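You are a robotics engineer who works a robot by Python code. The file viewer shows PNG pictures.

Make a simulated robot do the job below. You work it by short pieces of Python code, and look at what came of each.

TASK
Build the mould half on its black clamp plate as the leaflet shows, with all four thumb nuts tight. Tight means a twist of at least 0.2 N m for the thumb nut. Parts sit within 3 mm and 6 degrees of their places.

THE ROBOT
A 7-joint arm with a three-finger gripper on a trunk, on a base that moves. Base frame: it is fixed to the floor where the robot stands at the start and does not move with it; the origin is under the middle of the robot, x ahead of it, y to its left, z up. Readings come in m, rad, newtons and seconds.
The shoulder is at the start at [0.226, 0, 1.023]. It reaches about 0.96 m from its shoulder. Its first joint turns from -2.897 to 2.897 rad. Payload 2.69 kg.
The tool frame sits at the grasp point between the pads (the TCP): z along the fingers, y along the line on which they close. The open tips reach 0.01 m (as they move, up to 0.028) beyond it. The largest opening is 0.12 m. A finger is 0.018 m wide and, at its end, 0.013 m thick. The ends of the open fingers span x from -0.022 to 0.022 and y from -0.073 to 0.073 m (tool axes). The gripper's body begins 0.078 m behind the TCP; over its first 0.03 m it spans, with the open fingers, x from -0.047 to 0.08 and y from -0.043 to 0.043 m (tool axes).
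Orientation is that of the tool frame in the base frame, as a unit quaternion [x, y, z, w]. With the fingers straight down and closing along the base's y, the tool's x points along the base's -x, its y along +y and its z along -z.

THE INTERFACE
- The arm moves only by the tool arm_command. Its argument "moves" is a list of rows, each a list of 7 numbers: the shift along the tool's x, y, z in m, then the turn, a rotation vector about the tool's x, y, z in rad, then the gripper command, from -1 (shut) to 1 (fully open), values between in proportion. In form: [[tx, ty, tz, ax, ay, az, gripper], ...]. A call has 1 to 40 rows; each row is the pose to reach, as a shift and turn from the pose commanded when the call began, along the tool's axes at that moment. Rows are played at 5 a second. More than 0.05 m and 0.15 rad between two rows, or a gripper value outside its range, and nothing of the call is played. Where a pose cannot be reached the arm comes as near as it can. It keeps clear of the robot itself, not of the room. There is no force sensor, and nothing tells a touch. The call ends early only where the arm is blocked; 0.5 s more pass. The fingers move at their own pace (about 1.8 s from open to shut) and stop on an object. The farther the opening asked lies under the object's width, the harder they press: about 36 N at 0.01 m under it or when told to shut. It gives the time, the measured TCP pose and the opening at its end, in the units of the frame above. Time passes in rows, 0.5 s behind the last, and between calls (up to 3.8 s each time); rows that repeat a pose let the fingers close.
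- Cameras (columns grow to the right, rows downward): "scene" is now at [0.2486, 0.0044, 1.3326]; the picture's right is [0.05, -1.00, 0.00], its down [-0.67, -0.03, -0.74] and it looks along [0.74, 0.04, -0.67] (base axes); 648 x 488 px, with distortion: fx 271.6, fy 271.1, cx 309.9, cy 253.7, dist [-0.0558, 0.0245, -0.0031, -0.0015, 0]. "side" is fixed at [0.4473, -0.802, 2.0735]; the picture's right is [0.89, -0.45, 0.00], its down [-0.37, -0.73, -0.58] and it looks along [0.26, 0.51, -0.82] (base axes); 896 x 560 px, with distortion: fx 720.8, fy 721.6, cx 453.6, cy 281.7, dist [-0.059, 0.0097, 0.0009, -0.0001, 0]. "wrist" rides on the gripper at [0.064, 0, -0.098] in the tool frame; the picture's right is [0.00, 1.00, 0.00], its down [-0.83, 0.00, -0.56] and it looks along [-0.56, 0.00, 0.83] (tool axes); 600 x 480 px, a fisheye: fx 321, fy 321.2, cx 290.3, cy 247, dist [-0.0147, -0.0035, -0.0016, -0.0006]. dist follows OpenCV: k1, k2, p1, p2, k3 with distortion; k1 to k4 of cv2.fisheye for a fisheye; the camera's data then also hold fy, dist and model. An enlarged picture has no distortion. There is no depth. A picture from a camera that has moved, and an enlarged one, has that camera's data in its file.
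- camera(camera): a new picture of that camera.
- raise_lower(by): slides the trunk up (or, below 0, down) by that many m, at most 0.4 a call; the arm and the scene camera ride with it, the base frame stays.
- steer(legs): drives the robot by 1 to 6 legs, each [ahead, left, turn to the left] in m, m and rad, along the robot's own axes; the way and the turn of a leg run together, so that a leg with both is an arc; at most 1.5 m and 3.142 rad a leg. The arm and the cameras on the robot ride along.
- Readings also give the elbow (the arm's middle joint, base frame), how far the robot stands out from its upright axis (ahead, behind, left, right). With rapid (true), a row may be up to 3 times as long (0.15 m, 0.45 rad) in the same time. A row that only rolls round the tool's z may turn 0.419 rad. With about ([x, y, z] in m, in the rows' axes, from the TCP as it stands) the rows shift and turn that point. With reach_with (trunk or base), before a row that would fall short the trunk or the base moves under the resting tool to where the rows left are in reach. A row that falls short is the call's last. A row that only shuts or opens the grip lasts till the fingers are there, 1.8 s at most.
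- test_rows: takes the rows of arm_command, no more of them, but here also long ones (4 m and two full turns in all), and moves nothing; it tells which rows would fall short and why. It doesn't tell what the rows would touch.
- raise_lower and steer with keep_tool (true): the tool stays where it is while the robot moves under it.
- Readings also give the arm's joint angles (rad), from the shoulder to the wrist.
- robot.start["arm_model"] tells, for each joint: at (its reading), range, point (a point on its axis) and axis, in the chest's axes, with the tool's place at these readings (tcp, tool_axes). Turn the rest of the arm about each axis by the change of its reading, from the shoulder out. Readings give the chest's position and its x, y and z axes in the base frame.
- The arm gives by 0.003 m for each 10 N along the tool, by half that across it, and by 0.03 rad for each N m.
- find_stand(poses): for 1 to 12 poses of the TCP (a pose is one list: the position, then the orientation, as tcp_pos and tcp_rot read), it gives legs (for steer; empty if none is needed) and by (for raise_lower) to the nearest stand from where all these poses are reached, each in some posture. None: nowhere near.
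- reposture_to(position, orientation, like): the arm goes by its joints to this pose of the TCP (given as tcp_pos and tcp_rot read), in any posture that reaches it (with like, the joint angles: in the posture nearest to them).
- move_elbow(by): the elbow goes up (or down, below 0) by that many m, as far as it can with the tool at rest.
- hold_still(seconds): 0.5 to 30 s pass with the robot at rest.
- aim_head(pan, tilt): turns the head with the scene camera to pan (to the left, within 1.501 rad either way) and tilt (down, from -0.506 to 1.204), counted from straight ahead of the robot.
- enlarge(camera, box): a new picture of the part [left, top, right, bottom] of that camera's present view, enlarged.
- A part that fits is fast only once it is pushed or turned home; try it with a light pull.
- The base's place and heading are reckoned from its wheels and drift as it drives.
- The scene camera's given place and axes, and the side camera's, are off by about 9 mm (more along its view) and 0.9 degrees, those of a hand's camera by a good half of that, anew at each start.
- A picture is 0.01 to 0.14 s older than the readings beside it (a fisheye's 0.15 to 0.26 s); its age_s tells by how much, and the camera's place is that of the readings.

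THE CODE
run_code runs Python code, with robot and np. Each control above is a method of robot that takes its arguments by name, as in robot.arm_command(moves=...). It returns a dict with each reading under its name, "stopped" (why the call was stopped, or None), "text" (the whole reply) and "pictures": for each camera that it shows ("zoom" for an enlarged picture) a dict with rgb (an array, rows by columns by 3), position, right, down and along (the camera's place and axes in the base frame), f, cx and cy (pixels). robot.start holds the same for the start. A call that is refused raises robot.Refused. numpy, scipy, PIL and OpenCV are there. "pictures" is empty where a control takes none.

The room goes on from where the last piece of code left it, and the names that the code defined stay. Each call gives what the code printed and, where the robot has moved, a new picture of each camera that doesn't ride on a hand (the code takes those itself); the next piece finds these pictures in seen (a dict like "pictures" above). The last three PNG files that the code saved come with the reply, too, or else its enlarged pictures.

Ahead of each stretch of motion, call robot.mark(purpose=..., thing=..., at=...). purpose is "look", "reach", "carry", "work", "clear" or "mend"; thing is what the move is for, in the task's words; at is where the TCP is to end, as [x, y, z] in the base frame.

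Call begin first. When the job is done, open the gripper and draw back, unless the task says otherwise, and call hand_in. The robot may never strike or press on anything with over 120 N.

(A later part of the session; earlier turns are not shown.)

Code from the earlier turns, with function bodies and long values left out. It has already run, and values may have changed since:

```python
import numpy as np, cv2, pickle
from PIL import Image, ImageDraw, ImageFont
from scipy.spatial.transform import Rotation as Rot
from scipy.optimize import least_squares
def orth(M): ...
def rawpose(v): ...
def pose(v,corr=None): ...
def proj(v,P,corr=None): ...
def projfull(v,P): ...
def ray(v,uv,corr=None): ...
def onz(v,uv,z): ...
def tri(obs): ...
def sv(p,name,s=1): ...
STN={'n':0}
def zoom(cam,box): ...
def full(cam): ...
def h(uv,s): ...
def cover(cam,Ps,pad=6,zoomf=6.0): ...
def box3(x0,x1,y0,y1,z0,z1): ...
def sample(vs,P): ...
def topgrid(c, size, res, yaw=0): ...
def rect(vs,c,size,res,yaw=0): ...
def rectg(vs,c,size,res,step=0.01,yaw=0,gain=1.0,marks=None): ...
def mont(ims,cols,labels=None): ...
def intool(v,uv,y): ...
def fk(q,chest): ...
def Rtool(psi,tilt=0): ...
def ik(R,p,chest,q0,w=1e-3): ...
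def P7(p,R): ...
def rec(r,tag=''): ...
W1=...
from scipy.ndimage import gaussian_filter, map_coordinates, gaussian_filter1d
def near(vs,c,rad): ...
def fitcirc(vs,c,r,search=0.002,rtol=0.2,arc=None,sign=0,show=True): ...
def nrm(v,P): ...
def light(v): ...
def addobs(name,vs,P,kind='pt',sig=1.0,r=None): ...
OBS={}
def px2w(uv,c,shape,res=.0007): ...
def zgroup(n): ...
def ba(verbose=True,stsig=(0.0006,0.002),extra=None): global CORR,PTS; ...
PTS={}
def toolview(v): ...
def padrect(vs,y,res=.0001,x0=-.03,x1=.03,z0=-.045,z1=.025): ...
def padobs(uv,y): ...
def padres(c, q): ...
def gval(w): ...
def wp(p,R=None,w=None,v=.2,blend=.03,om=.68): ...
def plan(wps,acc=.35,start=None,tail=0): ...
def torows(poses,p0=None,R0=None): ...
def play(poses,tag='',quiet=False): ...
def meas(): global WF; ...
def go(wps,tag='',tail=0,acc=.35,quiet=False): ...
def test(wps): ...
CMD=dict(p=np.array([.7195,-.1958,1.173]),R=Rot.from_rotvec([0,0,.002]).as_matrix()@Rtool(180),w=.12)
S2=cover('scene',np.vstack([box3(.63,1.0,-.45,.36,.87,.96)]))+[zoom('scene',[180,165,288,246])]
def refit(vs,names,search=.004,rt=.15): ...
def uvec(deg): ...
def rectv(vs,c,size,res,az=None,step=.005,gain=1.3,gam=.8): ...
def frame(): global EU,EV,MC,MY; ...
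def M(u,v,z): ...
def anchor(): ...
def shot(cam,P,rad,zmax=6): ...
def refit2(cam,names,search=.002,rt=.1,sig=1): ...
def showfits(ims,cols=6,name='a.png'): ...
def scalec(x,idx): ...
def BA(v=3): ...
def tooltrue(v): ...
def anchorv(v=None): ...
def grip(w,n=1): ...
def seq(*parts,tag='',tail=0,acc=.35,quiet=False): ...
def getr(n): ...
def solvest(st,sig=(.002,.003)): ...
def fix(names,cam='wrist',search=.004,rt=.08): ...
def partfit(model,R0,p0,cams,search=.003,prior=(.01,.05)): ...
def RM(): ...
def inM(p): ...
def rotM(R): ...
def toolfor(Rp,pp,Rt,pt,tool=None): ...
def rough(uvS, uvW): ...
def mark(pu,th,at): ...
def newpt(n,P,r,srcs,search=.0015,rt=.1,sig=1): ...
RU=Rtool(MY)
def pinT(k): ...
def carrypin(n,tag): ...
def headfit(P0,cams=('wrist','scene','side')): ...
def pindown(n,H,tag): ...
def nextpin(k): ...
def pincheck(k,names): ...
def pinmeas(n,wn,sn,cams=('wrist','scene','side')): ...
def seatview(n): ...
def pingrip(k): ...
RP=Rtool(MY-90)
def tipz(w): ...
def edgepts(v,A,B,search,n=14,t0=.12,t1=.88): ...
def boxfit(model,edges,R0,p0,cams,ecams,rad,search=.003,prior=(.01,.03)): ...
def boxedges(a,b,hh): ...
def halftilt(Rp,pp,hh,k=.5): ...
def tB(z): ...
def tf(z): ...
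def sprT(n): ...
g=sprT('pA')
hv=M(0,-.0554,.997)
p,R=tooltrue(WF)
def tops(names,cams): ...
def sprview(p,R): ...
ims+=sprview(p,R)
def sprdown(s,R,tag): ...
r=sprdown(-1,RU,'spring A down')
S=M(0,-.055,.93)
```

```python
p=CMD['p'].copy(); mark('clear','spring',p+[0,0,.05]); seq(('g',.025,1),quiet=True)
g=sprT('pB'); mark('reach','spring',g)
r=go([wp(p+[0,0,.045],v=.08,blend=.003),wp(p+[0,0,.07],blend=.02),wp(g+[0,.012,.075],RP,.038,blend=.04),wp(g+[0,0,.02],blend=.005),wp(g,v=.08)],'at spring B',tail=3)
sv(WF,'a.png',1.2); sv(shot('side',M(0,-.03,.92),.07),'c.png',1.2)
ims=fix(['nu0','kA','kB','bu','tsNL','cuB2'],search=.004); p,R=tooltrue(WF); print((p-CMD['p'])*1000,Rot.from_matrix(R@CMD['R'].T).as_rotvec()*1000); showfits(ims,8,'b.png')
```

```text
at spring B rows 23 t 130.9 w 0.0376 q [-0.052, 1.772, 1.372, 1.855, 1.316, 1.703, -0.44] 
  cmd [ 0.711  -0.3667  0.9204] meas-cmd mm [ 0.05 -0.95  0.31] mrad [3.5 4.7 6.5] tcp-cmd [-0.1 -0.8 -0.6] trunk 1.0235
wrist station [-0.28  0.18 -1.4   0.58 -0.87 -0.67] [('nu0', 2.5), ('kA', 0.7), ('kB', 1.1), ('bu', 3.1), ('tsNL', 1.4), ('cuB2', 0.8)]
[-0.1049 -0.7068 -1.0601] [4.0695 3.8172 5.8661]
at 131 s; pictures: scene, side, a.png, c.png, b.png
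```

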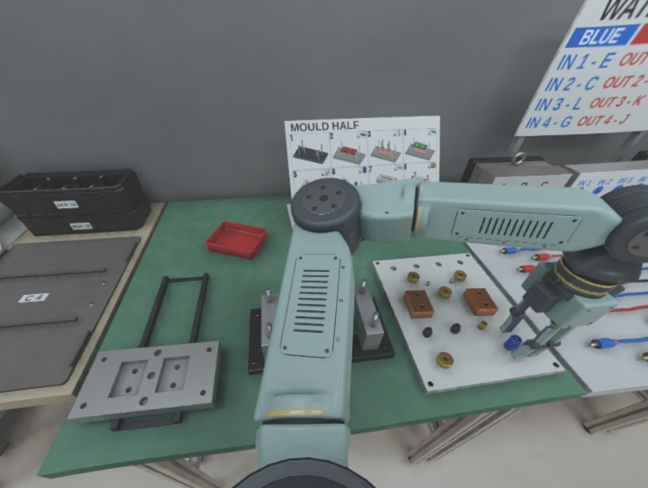

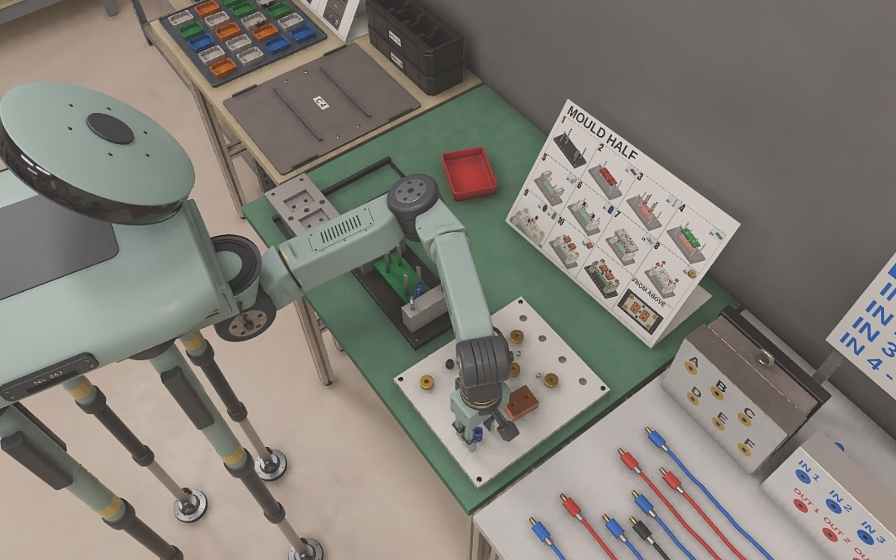

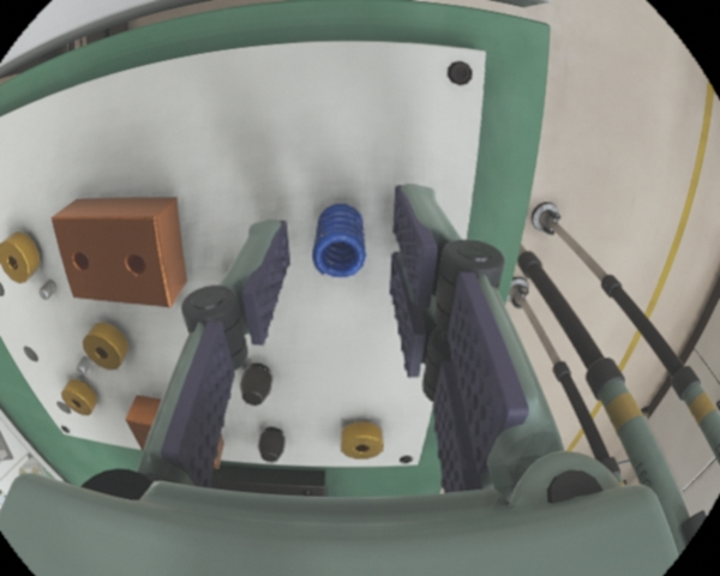

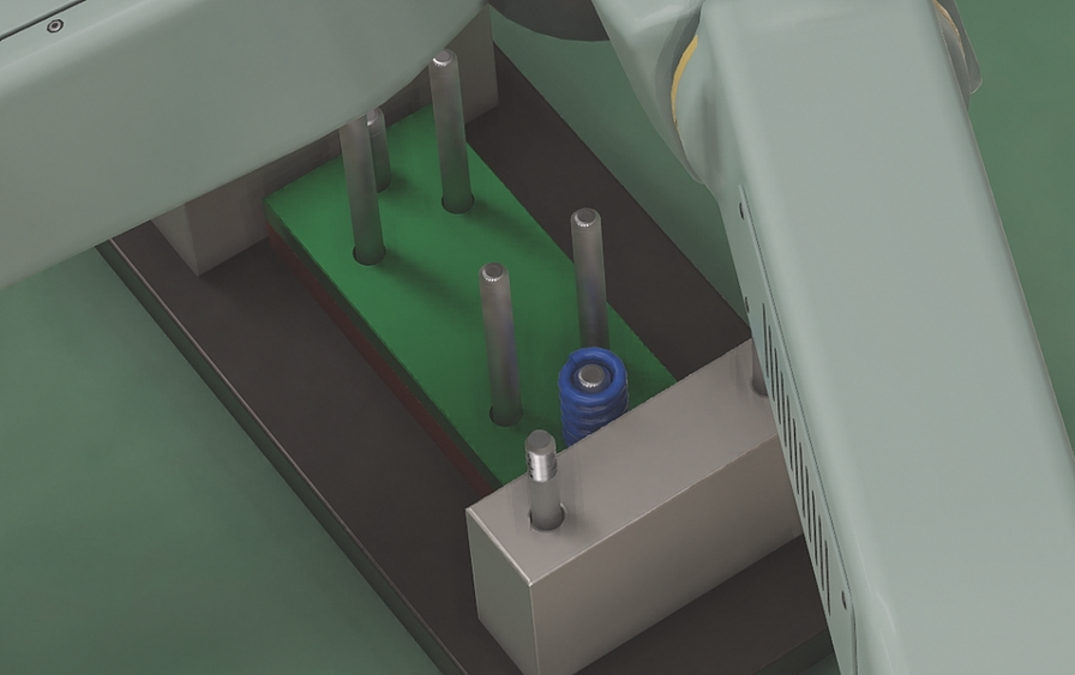

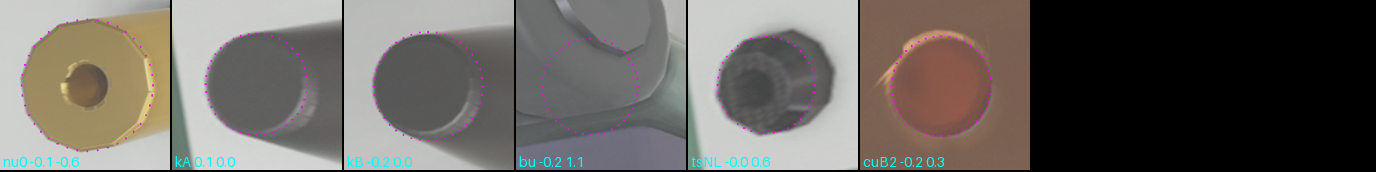

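```python
for n in ('bu','tsNL'): OBS.pop((n,WF['st'],'pt'),None)
fix(['tsNR','cuB1','nu3'],search=.002); p,R=tooltrue(WF); print((p-CMD['p'])*1000)
anchorv(); g=sprT('pB'); RD=Rtool(MY+180)
r=play([(g,RP,CMD['w']),(g,RP,.008),(g,RP,.008)],'grip spring B',quiet=True); print(r['width']); assert .013<r['width']<.02
hv=M(0,.0544,.998); mark('carry','spring',M(0,.0544,.957))
r=go([wp(g+[0,0,.115],v=.18,blend=.07),wp(hv+[0,0,.035],RD,blend=.02),wp(hv,v=.08)],'spring B hover',tail=3)
sv(WF,'a.png',1.5)
```

```text
wrist station [-0.14  0.32 -1.26  0.53  0.02 -0.6 ] [('nu0', 1.6), ('kA', 1.2), ('kB', 0.3), ('cuB2', 0.5), ('tsNR', 0.3), ('cuB1', 0.3), ('nu3', 0.6)]
[-0.0555 -0.5712 -0.9171]
0.0175
spring B hover rows 22 t 136.7 w 0.0175 q [-1.365, 1.852, 1.033, 2.255, 1.002, 1.772, 1.953] 
  cmd [0.7234 0.0432 0.998 ] meas-cmd mm [ 1.84 -0.15 -0.49] mrad [-6.6 -4.3 -3. ] tcp-cmd [ 2.8 -0.2 -0.5] trunk 1.0227
at 137 s; pictures: scene, side, a.png
```

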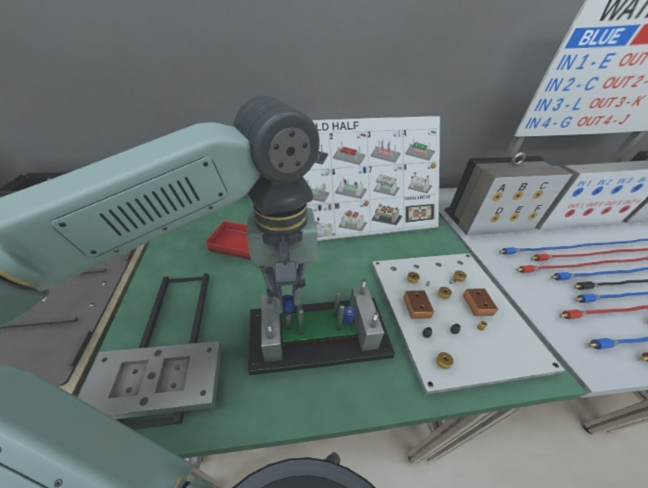

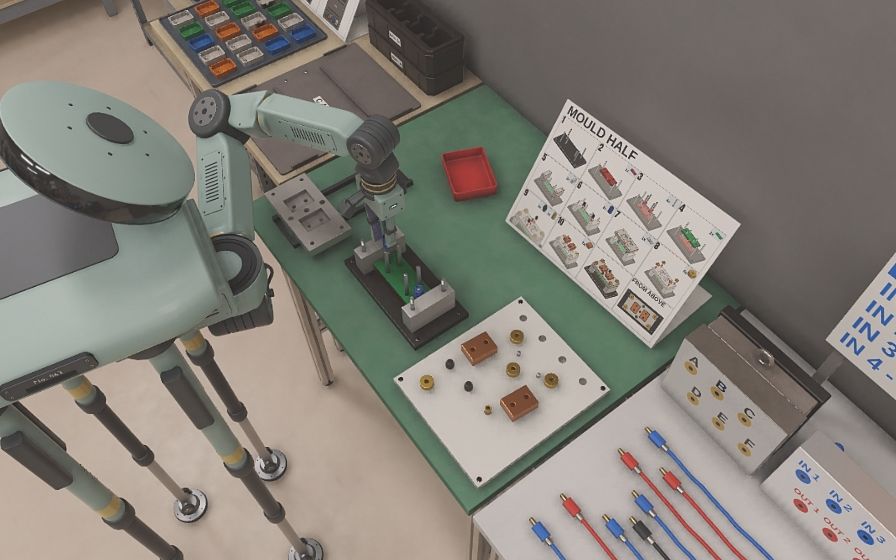

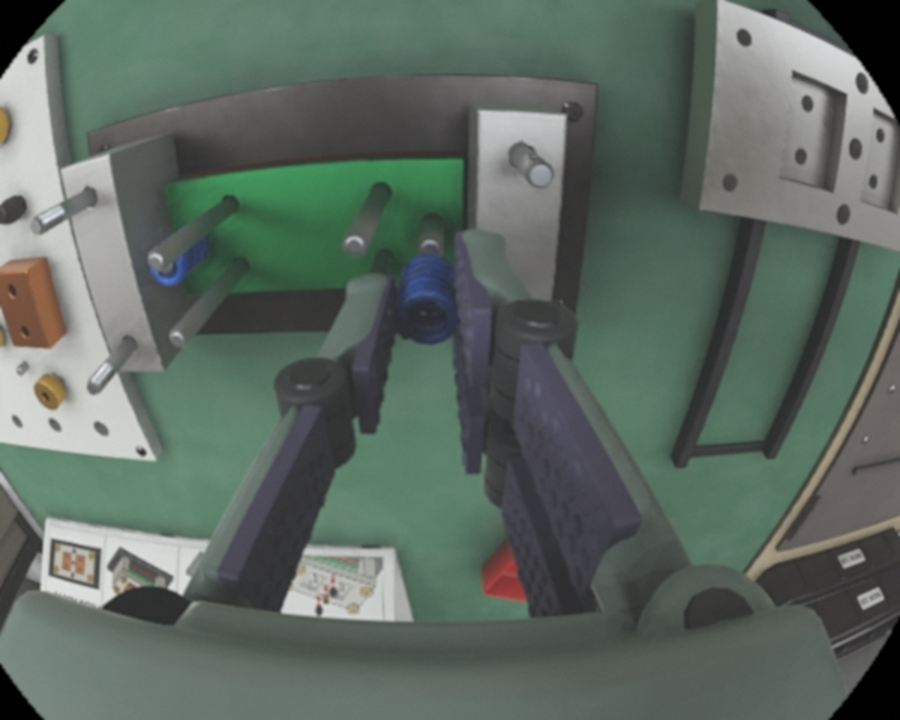

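```python
ims=fix(['stNL','stFR','stNR','csFR','csNR','ccF','pp0'],search=.004)
fix(['stFR','stNL','stNR','nu0','tsNL'],'scene',search=.001)
p,R=tooltrue(WF); print('tool',inM(p)*1000,Rot.from_matrix(R@RD.T).as_rotvec()*1000)
ims+=tops(['eNL'],['wrist','scene','side'])+tops(['eFL'],['scene','side'])
ims+=sprview(p,R); showfits(ims,7)
```

```text
wrist station [-0.48  0.52 -0.79  0.47  0.41 -0.77] [('stNL', 0.2), ('stFR', 0.1), ('stNR', 0.1), ('csFR', 0.1), ('csNR', 0.2), ('ccF', 0.1), ('pp0', 0.1)]
scene station [-0.09 -0.08  0.02 -0.37  0.04 -0.29] [('stFR', 0.2), ('stNL', 0.1), ('stNR', 0.3), ('nu0', 0.2), ('tsNL', 0.2)]
tool [  1.3698  54.5426 996.6907] [-6.1524 -3.9203 -3.8181]
eNL wrist [-15.0347  34.2251 964.5385]
eNL scene [-14.729   34.1818 964.5385]
eNL side [-14.7554  33.9907 964.5385]
eFL scene [ 13.2247  32.9569 964.6707]
eFL side [ 13.4732  32.9426 964.6707]
spring top in tool [-0.0535  1.204  19.4948] 18.05853660424629
at 137 s; pictures: b.png, a.png
```

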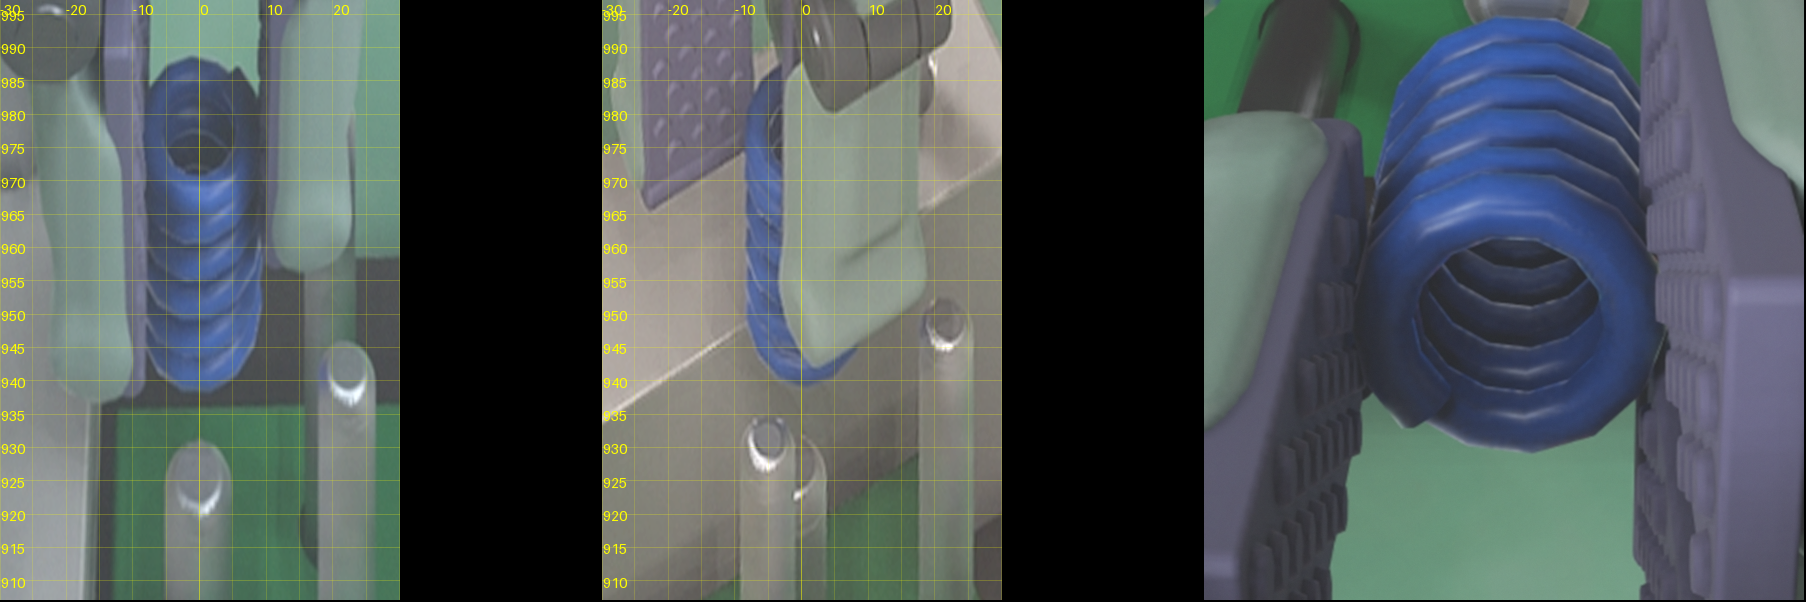

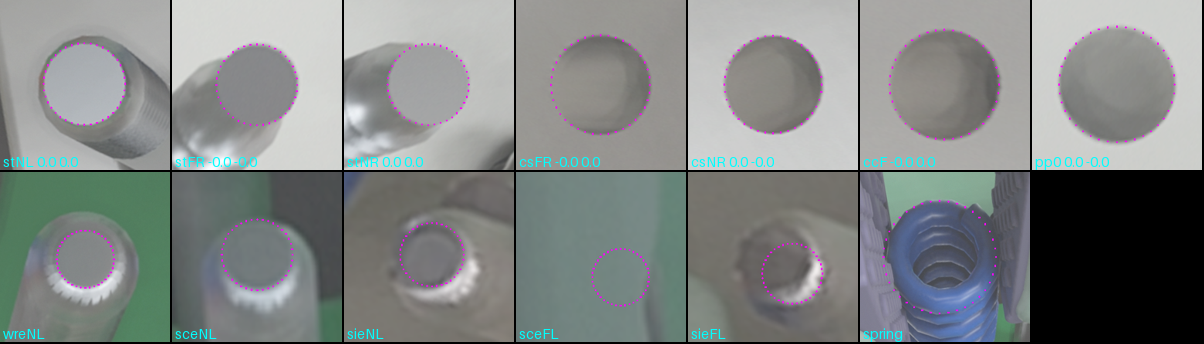

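```python
anchorv(); t=M(0,.0541,0)
r=go([wp(t+[0,0,.9945],RD,v=.012,blend=.001),wp(t+[0,0,.988],v=.02,blend=.002),wp(t+[0,0,.9565],v=.035)],'spring B down',tail=3)
S=M(0,.055,.93)
sv(mont([rectv(shot('scene',S,.04),S,(.06,.09),.00015),shot('wrist',S,.028)['rgb']],2),'b.png')
```

```text
spring B down rows 11 t 139.0 w 0.0175 q [-1.365, 1.808, 1.112, 2.323, 1.082, 1.726, 1.93] 
  cmd [0.7235 0.0429 0.9565] meas-cmd mm [ 0.6  -0.73  3.02] mrad [ 3.1 -1.4 -1.9] tcp-cmd [ 0.8 -0.8  2.7] trunk 1.0228
at 139 s; pictures: scene, side, b.png
```

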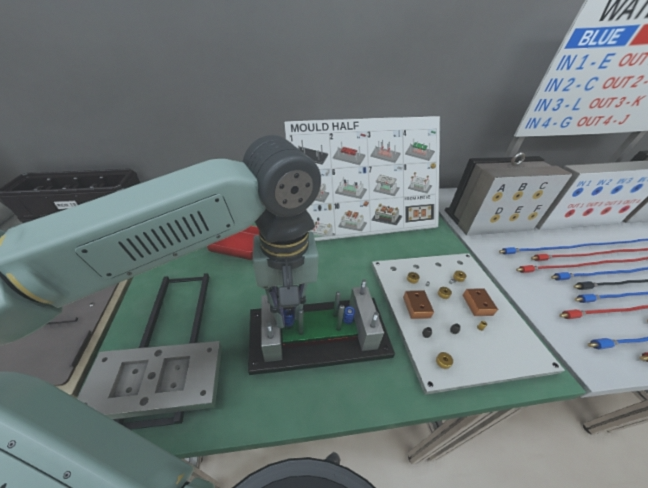

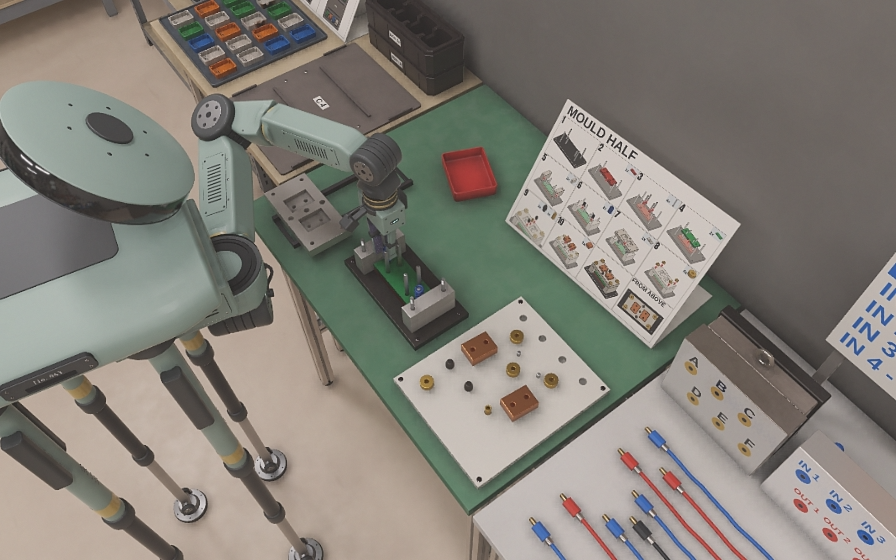

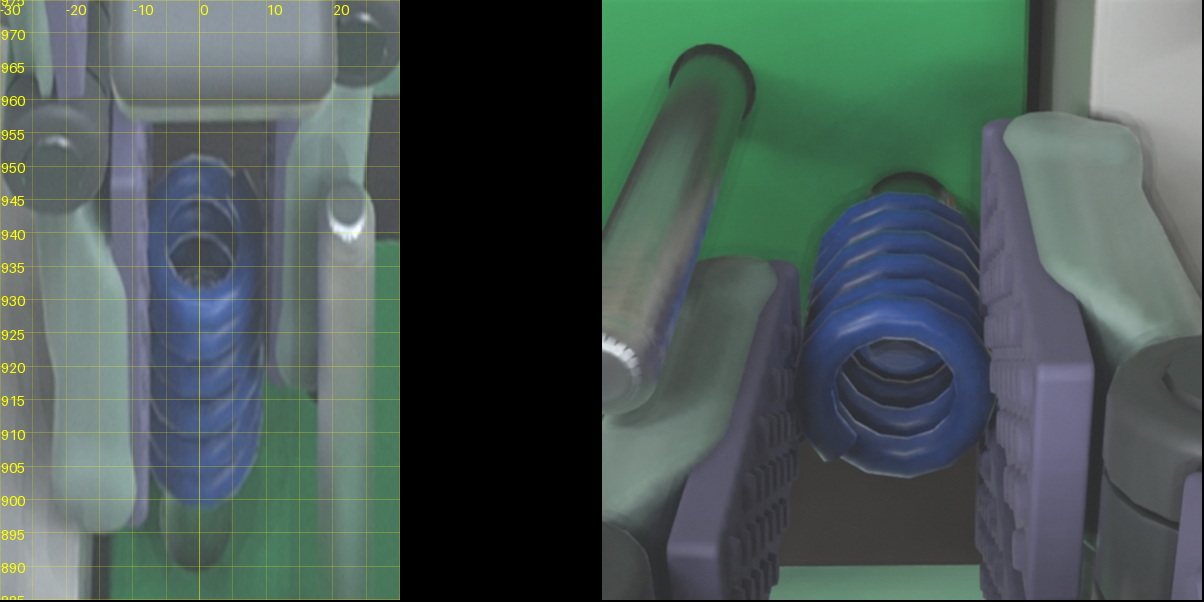

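```python
p=CMD['p'].copy(); CC=PTS['ccM'].copy(); g=np.array([CC[0],CC[1],.8745+tipz(.104)]); print(CC,g)
WC=[wp(p+[0,0,.043],v=.08,w=.025,blend=.003),wp(p+[0,0,.068],blend=.02),wp(g+[.005,-.01,.10],RP,.12,blend=.05),wp(g+[0,0,.03],blend=.005),wp(g,v=.08)]
t=robot.test_rows(moves=torows(plan(WC)))['text']; print(t); assert 'every row' in t
mark('clear','spring',p+[0,0,.05]); seq(('g',.025,1),quiet=True)
mark('reach','cavity plate',g)
r=go(WC,'at cavity',tail=3)
sv(WF,'a.png',1.2); sv(shot('scene',M(0,0,.92),.11),'c.png',1.5)
ims=fix(['ccM','csFR','csNR','csFL','csNL'],search=.004); p,R=tooltrue(WF); print((p-CMD['p'])*1000,Rot.from_matrix(R@CMD['R'].T).as_rotvec()*1000); showfits(ims,8,'b.png')
```

```text
[0.6216 0.2548 0.894 ] [0.6216 0.2548 0.8914]
every row is in reach
at cavity rows 24 t 144.9 w 0.1198 q [-2.084, 1.665, 1.272, 2.354, 1.293, 1.712, 1.103] 
  cmd [0.6216 0.2548 0.8914] meas-cmd mm [ 2.08 -1.27  1.23] mrad [ 3.5 -1.2 -0.8] tcp-cmd [ 1.6 -2.3  0.9] trunk 1.0235
wrist station [-1.47  0.62 -0.48 -0.89  1.09 -0.04] [('ccM', 0.2), ('csFR', 0.0), ('csNR', 0.1), ('csFL', 0.4), ('csNL', 0.2)]
[ 0.5055 -0.7359  0.7042] [ 2.5746 -0.1545 -0.8757]
at 145 s; pictures: scene, side, a.png, c.png, b.png
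```

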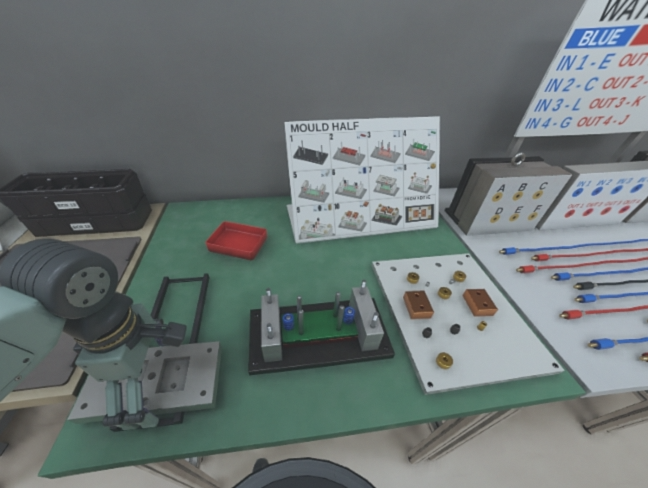

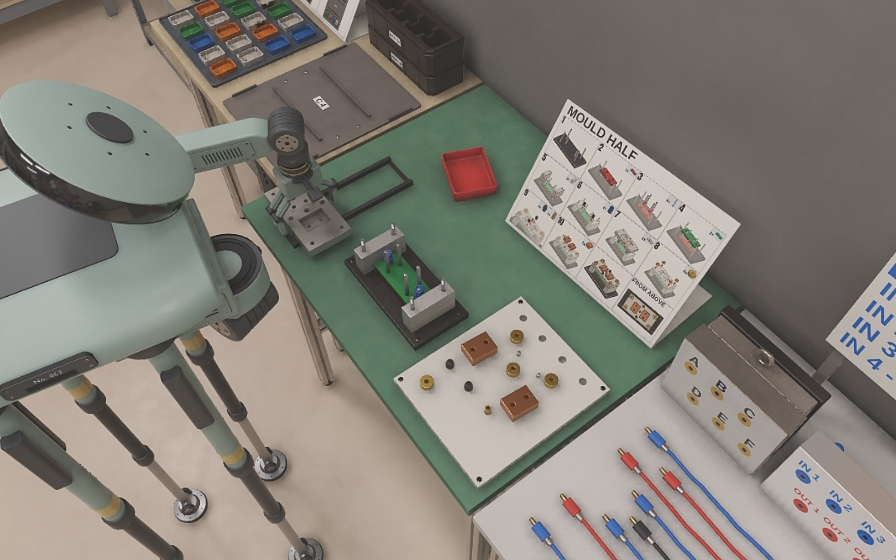

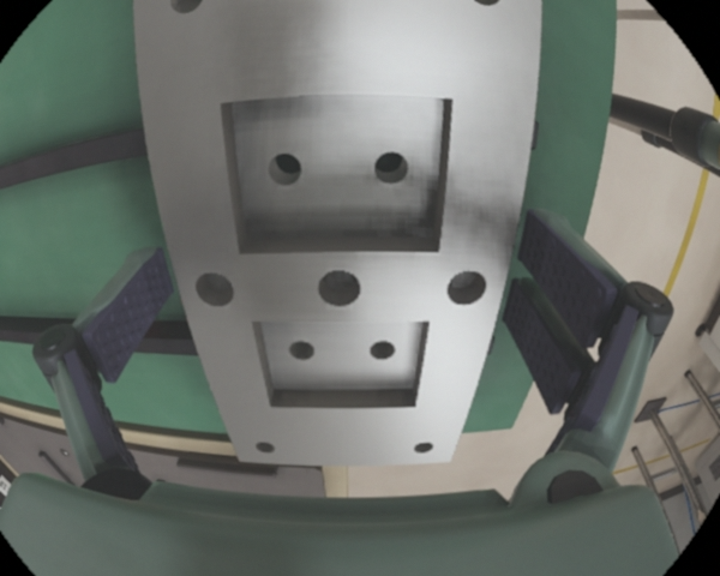

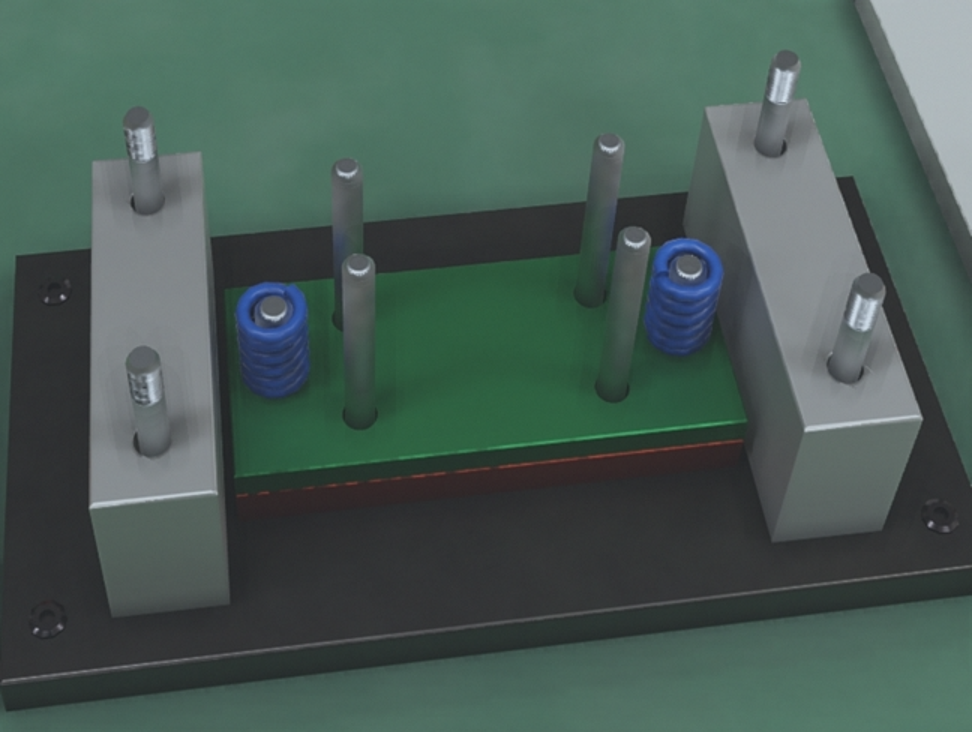

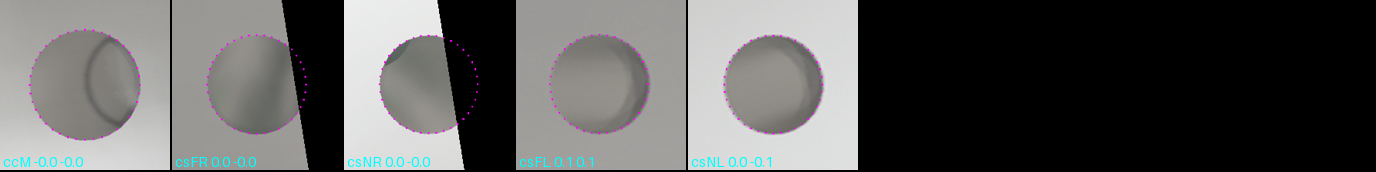

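```python
fix(['stFR','stNL','stNR','stFL','nu0','tsNL'],'scene',search=.001)
ims=tops(['eFL','eNL','eFR','eNR'],['scene','side'])
cvs=[shot('wrist',CC+a*EU+b*EV,.024) for a,b in((0,0),(.039,0),(-.039,0),(.016,-.034),(-.016,-.034))]+[shot('wrist',CC,.06)]
sv(rectg(cvs,CC-.02*EV,(.11,.09),.0001,.005,np.radians(MY),1.0),'a.png')
for z in (.884,.883):
    for a in (.015,-.015):
        C,r_,e,I=fitcirc(cvs[3 if a>0 else 4],CC+a*EU-.034*EV+[0,0,z-CC[2]],.0046,.002,.1); print(z,RM().T@(C-CC)*1000,r_*2000)
showfits(ims,8,'b.png')
```

```text
scene station [-0.12 -0.1   0.01 -0.24 -0.01 -0.34] [('stFR', 0.1), ('stNL', 0.1), ('stNR', 0.3), ('stFL', 0.1), ('nu0', 0.2), ('tsNL', 0.2)]
eFL scene [ 14.8257  34.0875 964.6707]
eFL side [ 14.5407  33.9825 964.6707]
eNL scene [-14.6566  34.244  964.5385]
eNL side [-15.1306  34.1402 964.5385]
eFR scene [ 15.106  -33.4537 964.5667]
eFR side [ 15.3537 -33.3084 964.5667]
eNR scene [-14.4412 -33.6991 964.615 ]
eNR side [-14.8944 -33.7092 964.615 ]
0.884 [ 15.0368 -34.0265  -9.9969] 9.478805769916644
0.884 [-15.0049 -34.0215  -9.9969] 9.46213258908753
0.883 [ 15.2137 -33.7503 -10.9969] 9.563011657706722
0.883 [-15.1176 -33.7552 -10.9969] 9.556208558432763
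at 145 s; pictures: a.png, b.png
```

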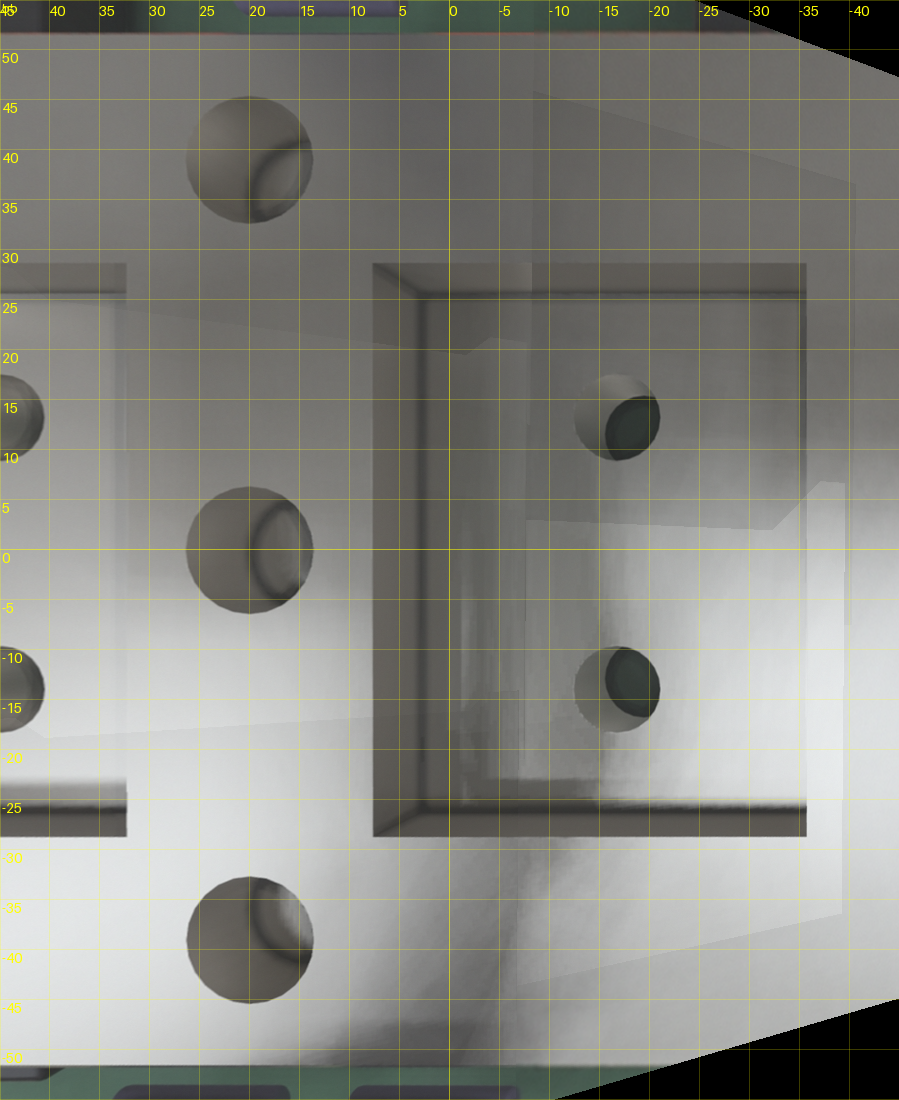

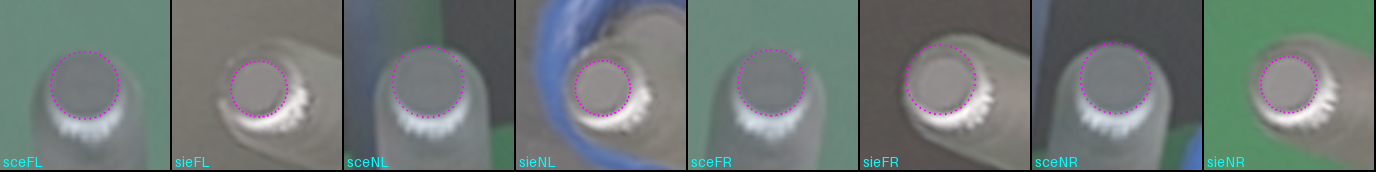

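```python
anchorv(); g=np.array([CC[0],CC[1],.8745+tipz(.104)])
r=play([(g,RP,CMD['w']),(g,RP,.09),(g,RP,.09),(g,RP,.09)],'grip cavity',quiet=True); print(r['width']); assert .099<r['width']<.106
hv=M(0,0,.998); mark('carry','cavity plate',M(0,0,.9475))
r=go([wp(g+[0,0,.135],v=.12,blend=.05),wp(hv+[0,0,.025],v=.15,blend=.02),wp(hv,v=.06)],'cavity hover',tail=3,acc=.25)
sv(WF,'a.png',1.5)
```

```text
0.1042
cavity hover rows 23 t 151.1 w 0.1042 q [-1.23, 1.944, 1.07, 2.236, 0.967, 1.7, 0.267] 
  cmd [ 0.7325 -0.0104  0.998 ] meas-cmd mm [-0.1   0.75  1.41] mrad [ 1.5  1.8 -0.2] tcp-cmd [2.5 0.6 0.9] trunk 1.0215
at 151 s; pictures: scene, side, a.png
```

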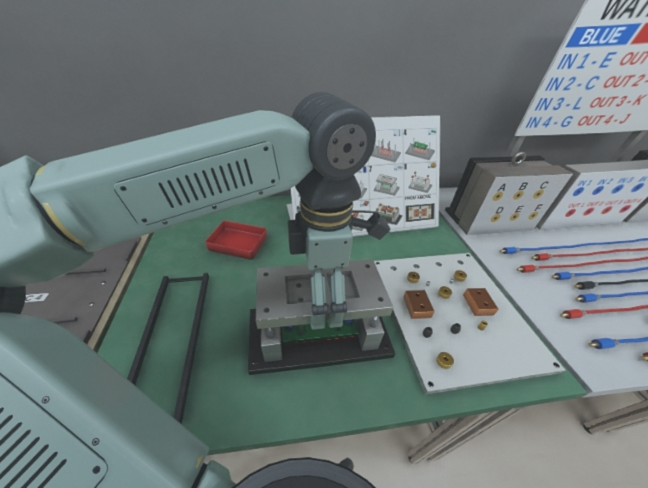

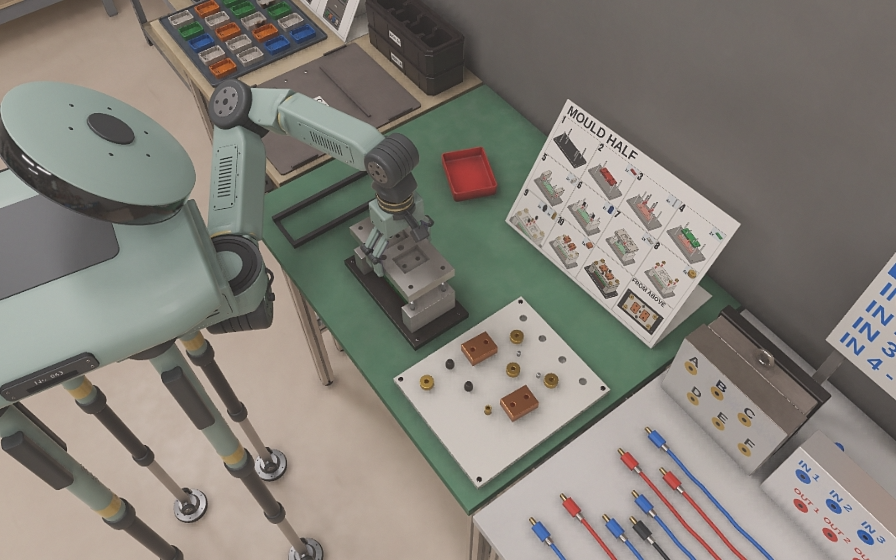

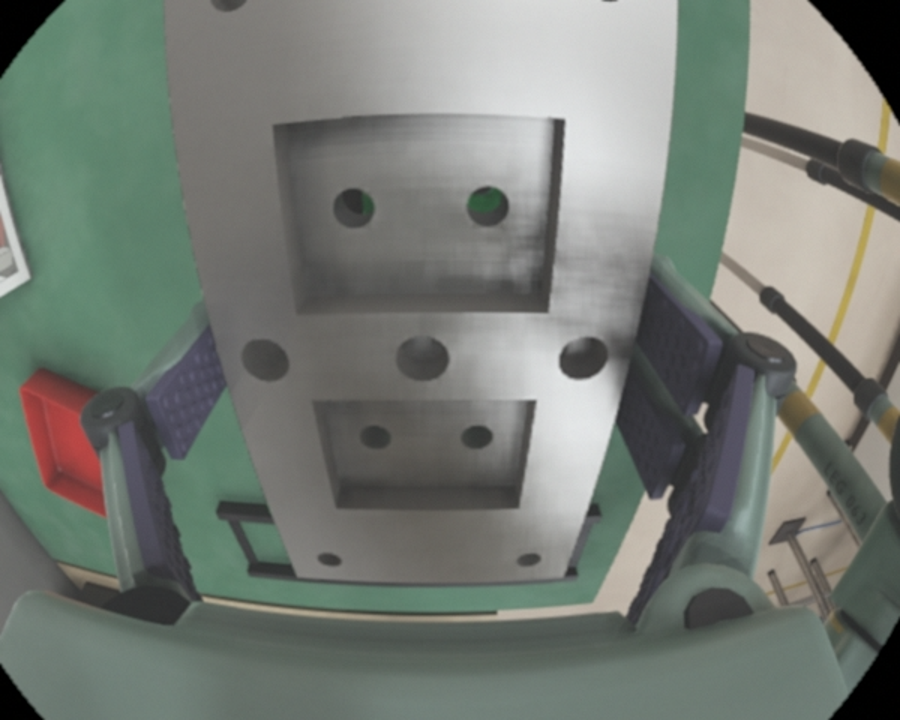

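```python
for k in [k for k in list(OBS) if k[0][:2] in('cs','cc') and k[1][1]>=STN['n']-1]: OBS.pop(k)
fix(['pp0','pp3','nu0','tsNL','tsNR','nu3'],'scene',search=.001)
CAV={'FL':([.036,.086,0],.0045),'NL':([-.036,.086,0],.0045),'FR':([.036,-.086,0],.0045),'NR':([-.036,-.086,0],.0045),'M':([0,0,0],.0063),'F':([.039,0,0],.0063),'N':([-.039,0,0],.0063),'pFR':([.015,-.034,-.01],.0047),'pNR':([-.015,-.034,-.01],.0047),'pFL':([.015,.034,-.01],.0047),'pNL':([-.015,.034,-.01],.0047)}
Rp,pp_,i2=partfit(CAV,RM(),M(0,0,1.0005),{'scene':['FL','NL','FR','NR','pNL','pFL'],'side':['NL','FR','NR','pNR']},search=.004)
print('plate',inM(pp_)*1000,rotM(Rp)*1000)
R2,p2,i3=partfit(CAV,Rp,pp_,{'wrist':['M','F','N','FL','NL','pFR','pNR']},search=.003)
p,R=tooltrue(WF); TH_R=R.T@R2; TH_p=R.T@(p2-p); print('in tool',TH_p*1000,Rot.from_matrix(R2@R.T@RP@RM().T).as_rotvec()*1000)
Rt=Rp@TH_R.T; pt=pp_-Rt@TH_p; print('tool',(pt-CMD['p'])*1000,Rot.from_matrix(Rt@RP.T).as_rotvec()*1000)
showfits(i2+i3,9)
```

```text
scene station [-0.16  0.11 -0.28 -0.75 -0.2  -0.3 ] [('pp0', 0.3), ('pp3', 0.1), ('nu0', 0.5), ('tsNL', 0.1), ('tsNR', 0.2), ('nu3', 0.3)]
fit res [('scFL', 0.2), ('scNL', 0.2), ('scFR', 0.1), ('scNR', 0.1), ('scpNL', 0.2), ('scpFL', 0.3), ('siNL', 0.3), ('siFR', 0.2), ('siNR', 0.1), ('sipNR', 0.2)]
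plate [   0.5081    0.3034 1000.6081] [ 1.1397 -0.796  -0.9425]
fit res [('wrM', 0.1), ('wrF', 0.1), ('wrN', 0.1), ('wrFL', 0.2), ('wrNL', 0.2), ('wrpFR', 0.3), ('wrpNR', 0.2)]
in tool [ 0.2545  0.0423 -2.7132] [ 1.3276  1.9406 -0.4826]
tool [ 0.446   0.6492 -0.1044] [ 2.6158  1.2497 -0.9012]
at 151 s; pictures: a.png
```

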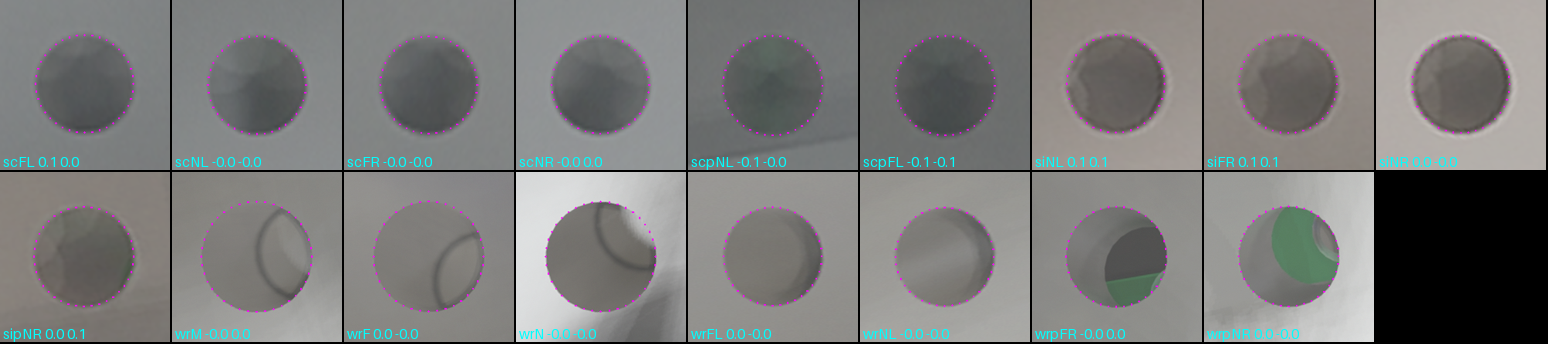

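```python
CMD['p']=pt.copy(); CMD['R']=Rt.copy()
def tf(z): return toolfor(Rp,pp_,RM(),M(0,.0001,z),tool=(pt,Rt))
r=go([wp(tf(.992)[0],tf(1)[1],v=.025,blend=.002),wp(tf(.980)[0],v=.018,blend=.002),wp(tf(.9492)[0],v=.035)],'cavity down',tail=3)
sv(WF,'a.png',1.2); sv(shot('scene',M(0,0,.92),.11),'c.png',1.5)
```

```text
cavity down rows 14 t 154.0 w 0.1042 q [-1.229, 1.895, 1.173, 2.318, 1.065, 1.625, 0.239] 
  cmd [ 0.7325 -0.01    0.9465] meas-cmd mm [-1.05  0.51  3.3 ] mrad [-0.7  1.9 -0.5] tcp-cmd [ 0.8 -1.   3.6] trunk 1.0216
at 154 s; pictures: scene, side, a.png, c.png
```

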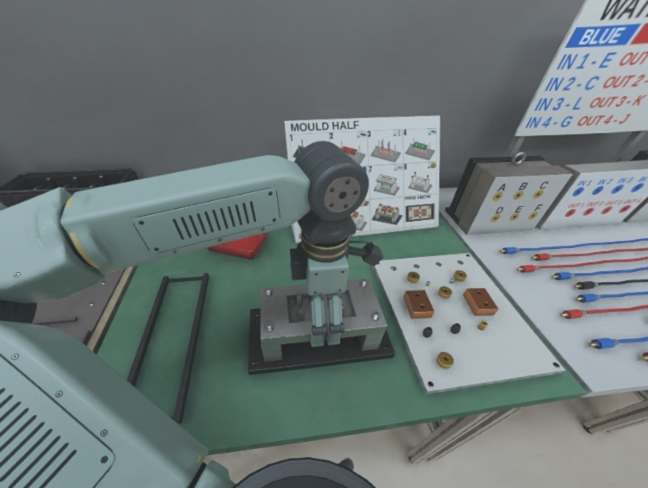

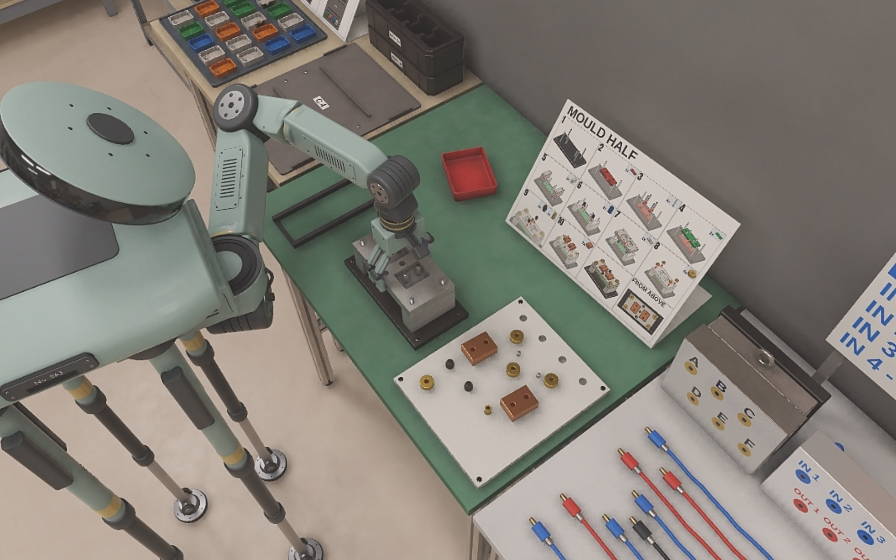

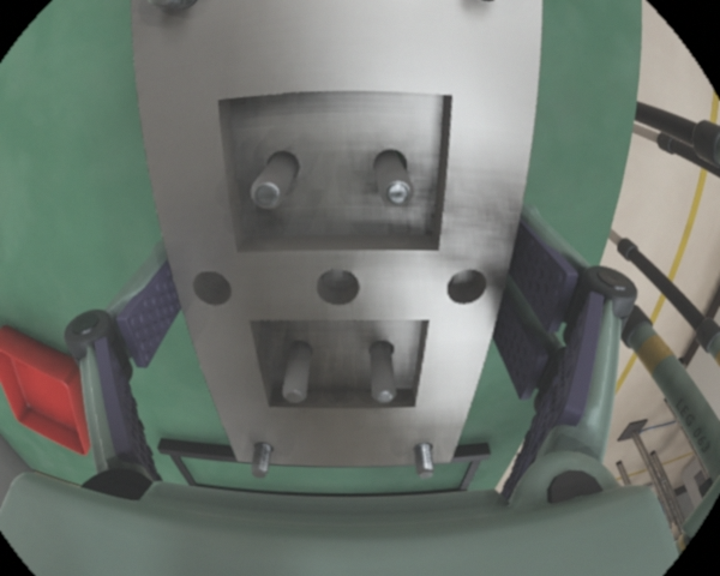

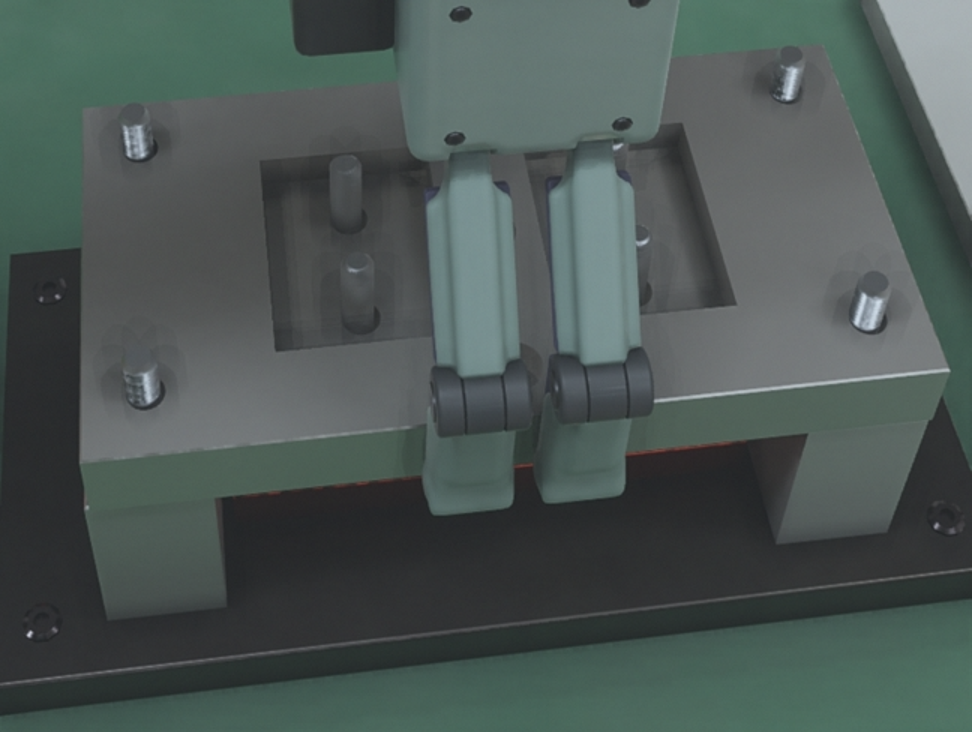

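```python
fix(['stFR','stNL','stNR','stFL','nu0','tsNL'],'scene',search=.001)
Rp,pp_,i2=partfit(CAV,RM(),M(0,0,.951),{'scene':['FL','NL','FR','NR','pNL'],'side':['FR','NR','NL']},search=.002)
print('plate',inM(pp_)*1000,rotM(Rp)*1000)
showfits(i2,9,'b.png')
def nutfit(vs,P,search=.002):
    """centre and turn (mod 30 deg) of a twelve-sided nut's top"""
    C,r_,e,I=fitcirc(vs,P,.0128,search,.05); res=.00008; im=rect(vs,C,.034,res); n=im.shape[0]; c0=(n-1)/2
    g=np.sqrt(np.stack([gaussian_filter(im[...,k].astype(float),1.2) for k in range(3)],-1)+5)
    v=vs if isinstance(vs,dict) else vs[0]; d=P-pose(v)[1]; az=np.arctan2(d[1],d[0])
    th=az+np.radians(np.linspace(-100,100,200)); rs=np.arange(.0117,.0140,.00002)
    prof=np.stack([map_coordinates(g[...,k],[c0-np.cos(th)[:,None]*rs/res,c0-np.sin(th)[:,None]*rs/res],order=1) for k in range(3)],-1)
    m=np.linalg.norm(np.gradient(gaussian_filter1d(prof,2,axis=1),axis=1),axis=-1); rr=rs[m.argmax(1)]
    def f(x): 
        a=(th-x[3]+np.pi/12)%(np.pi/6)-np.pi/12
        return (x[2]/np.cos(a)+x[0]*np.cos(th)+x[1]*np.sin(th)-rr)*1e4
    s=min((least_squares(f,[0,0,.0126,a],x_scale=[1e-4,1e-4,1e-4,.02],loss='cauchy',f_scale=.7) for a in np.radians([0,7.5,15,22.5])),key=lambda s:s.cost)
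    C2=C+[s.x[0],s.x[1],0]; I=Image.fromarray(im); dr=ImageDraw.Draw(I)
    for k in range(12):
        a=s.x[3]+np.pi/12+k*np.pi/6; R_=s.x[2]/np.cos(np.pi/12); u=c0-(s.x[1]+R_*np.sin(a))/res; w=c0-(s.x[0]+R_*np.cos(a))/res; dr.ellipse([u-2,w-2,u+2,w+2],fill=(255,0,255))
    return C2,np.degrees(s.x[3])%30,s.x[2]*2,I
ims=[];NUT={}
for k in range(4):
    for vs in (W1,S2):
        C,a,af,I=nutfit(vs,PTS['nu%d'%k]); ims.append(I); print(k,(C-PTS['nu%d'%k])*1000,round(a,1),round(af*1000,2)); NUT.setdefault(k,a)
sv(mont(ims,4),'a.png',.8)
sv(mont([rectv(shot('scene',PTS[n],.015),PTS[n]-[0,0,.007],(.024,.034),.00005,step=.002,gain=1.1) for n in('stNR','stFR')],2),'c.png')
```

```text
scene station [ 0.39  0.44  0.63 -0.11  0.95 -1.84] [('stFR', 0.5), ('stNL', 2.4), ('stNR', 0.4), ('stFL', 1.3), ('nu0', 0.2), ('tsNL', 0.5)]
fit res [('scFL', 2.0), ('scNL', 1.4), ('scFR', 3.2), ('scNR', 1.9), ('scpNL', 0.3), ('siFR', 1.1), ('siNR', 0.6), ('siNL', 0.2)]
plate [ -0.4823  -0.3387 952.4504] [ -0.5835 -12.9002  -0.1987]
0 [ 0.1738 -0.0628  0.    ] 9.9 25.46
0 [-0.2711  0.1717  0.    ] 9.6 25.98
1 [-0.4281 -0.0397  0.    ] 15.0 25.97
1 [-0.4919  0.0423  0.    ] 15.0 25.84
2 [-0.3852 -0.0006  0.    ] 18.1 25.98
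2 [-0.4545  0.1625  0.    ] 17.4 25.97
3 [-0.2456  0.0741  0.    ] 16.6 25.96
3 [-0.323   0.1478  0.    ] 16.9 25.9
at 154 s; pictures: b.png, a.png, c.png
```

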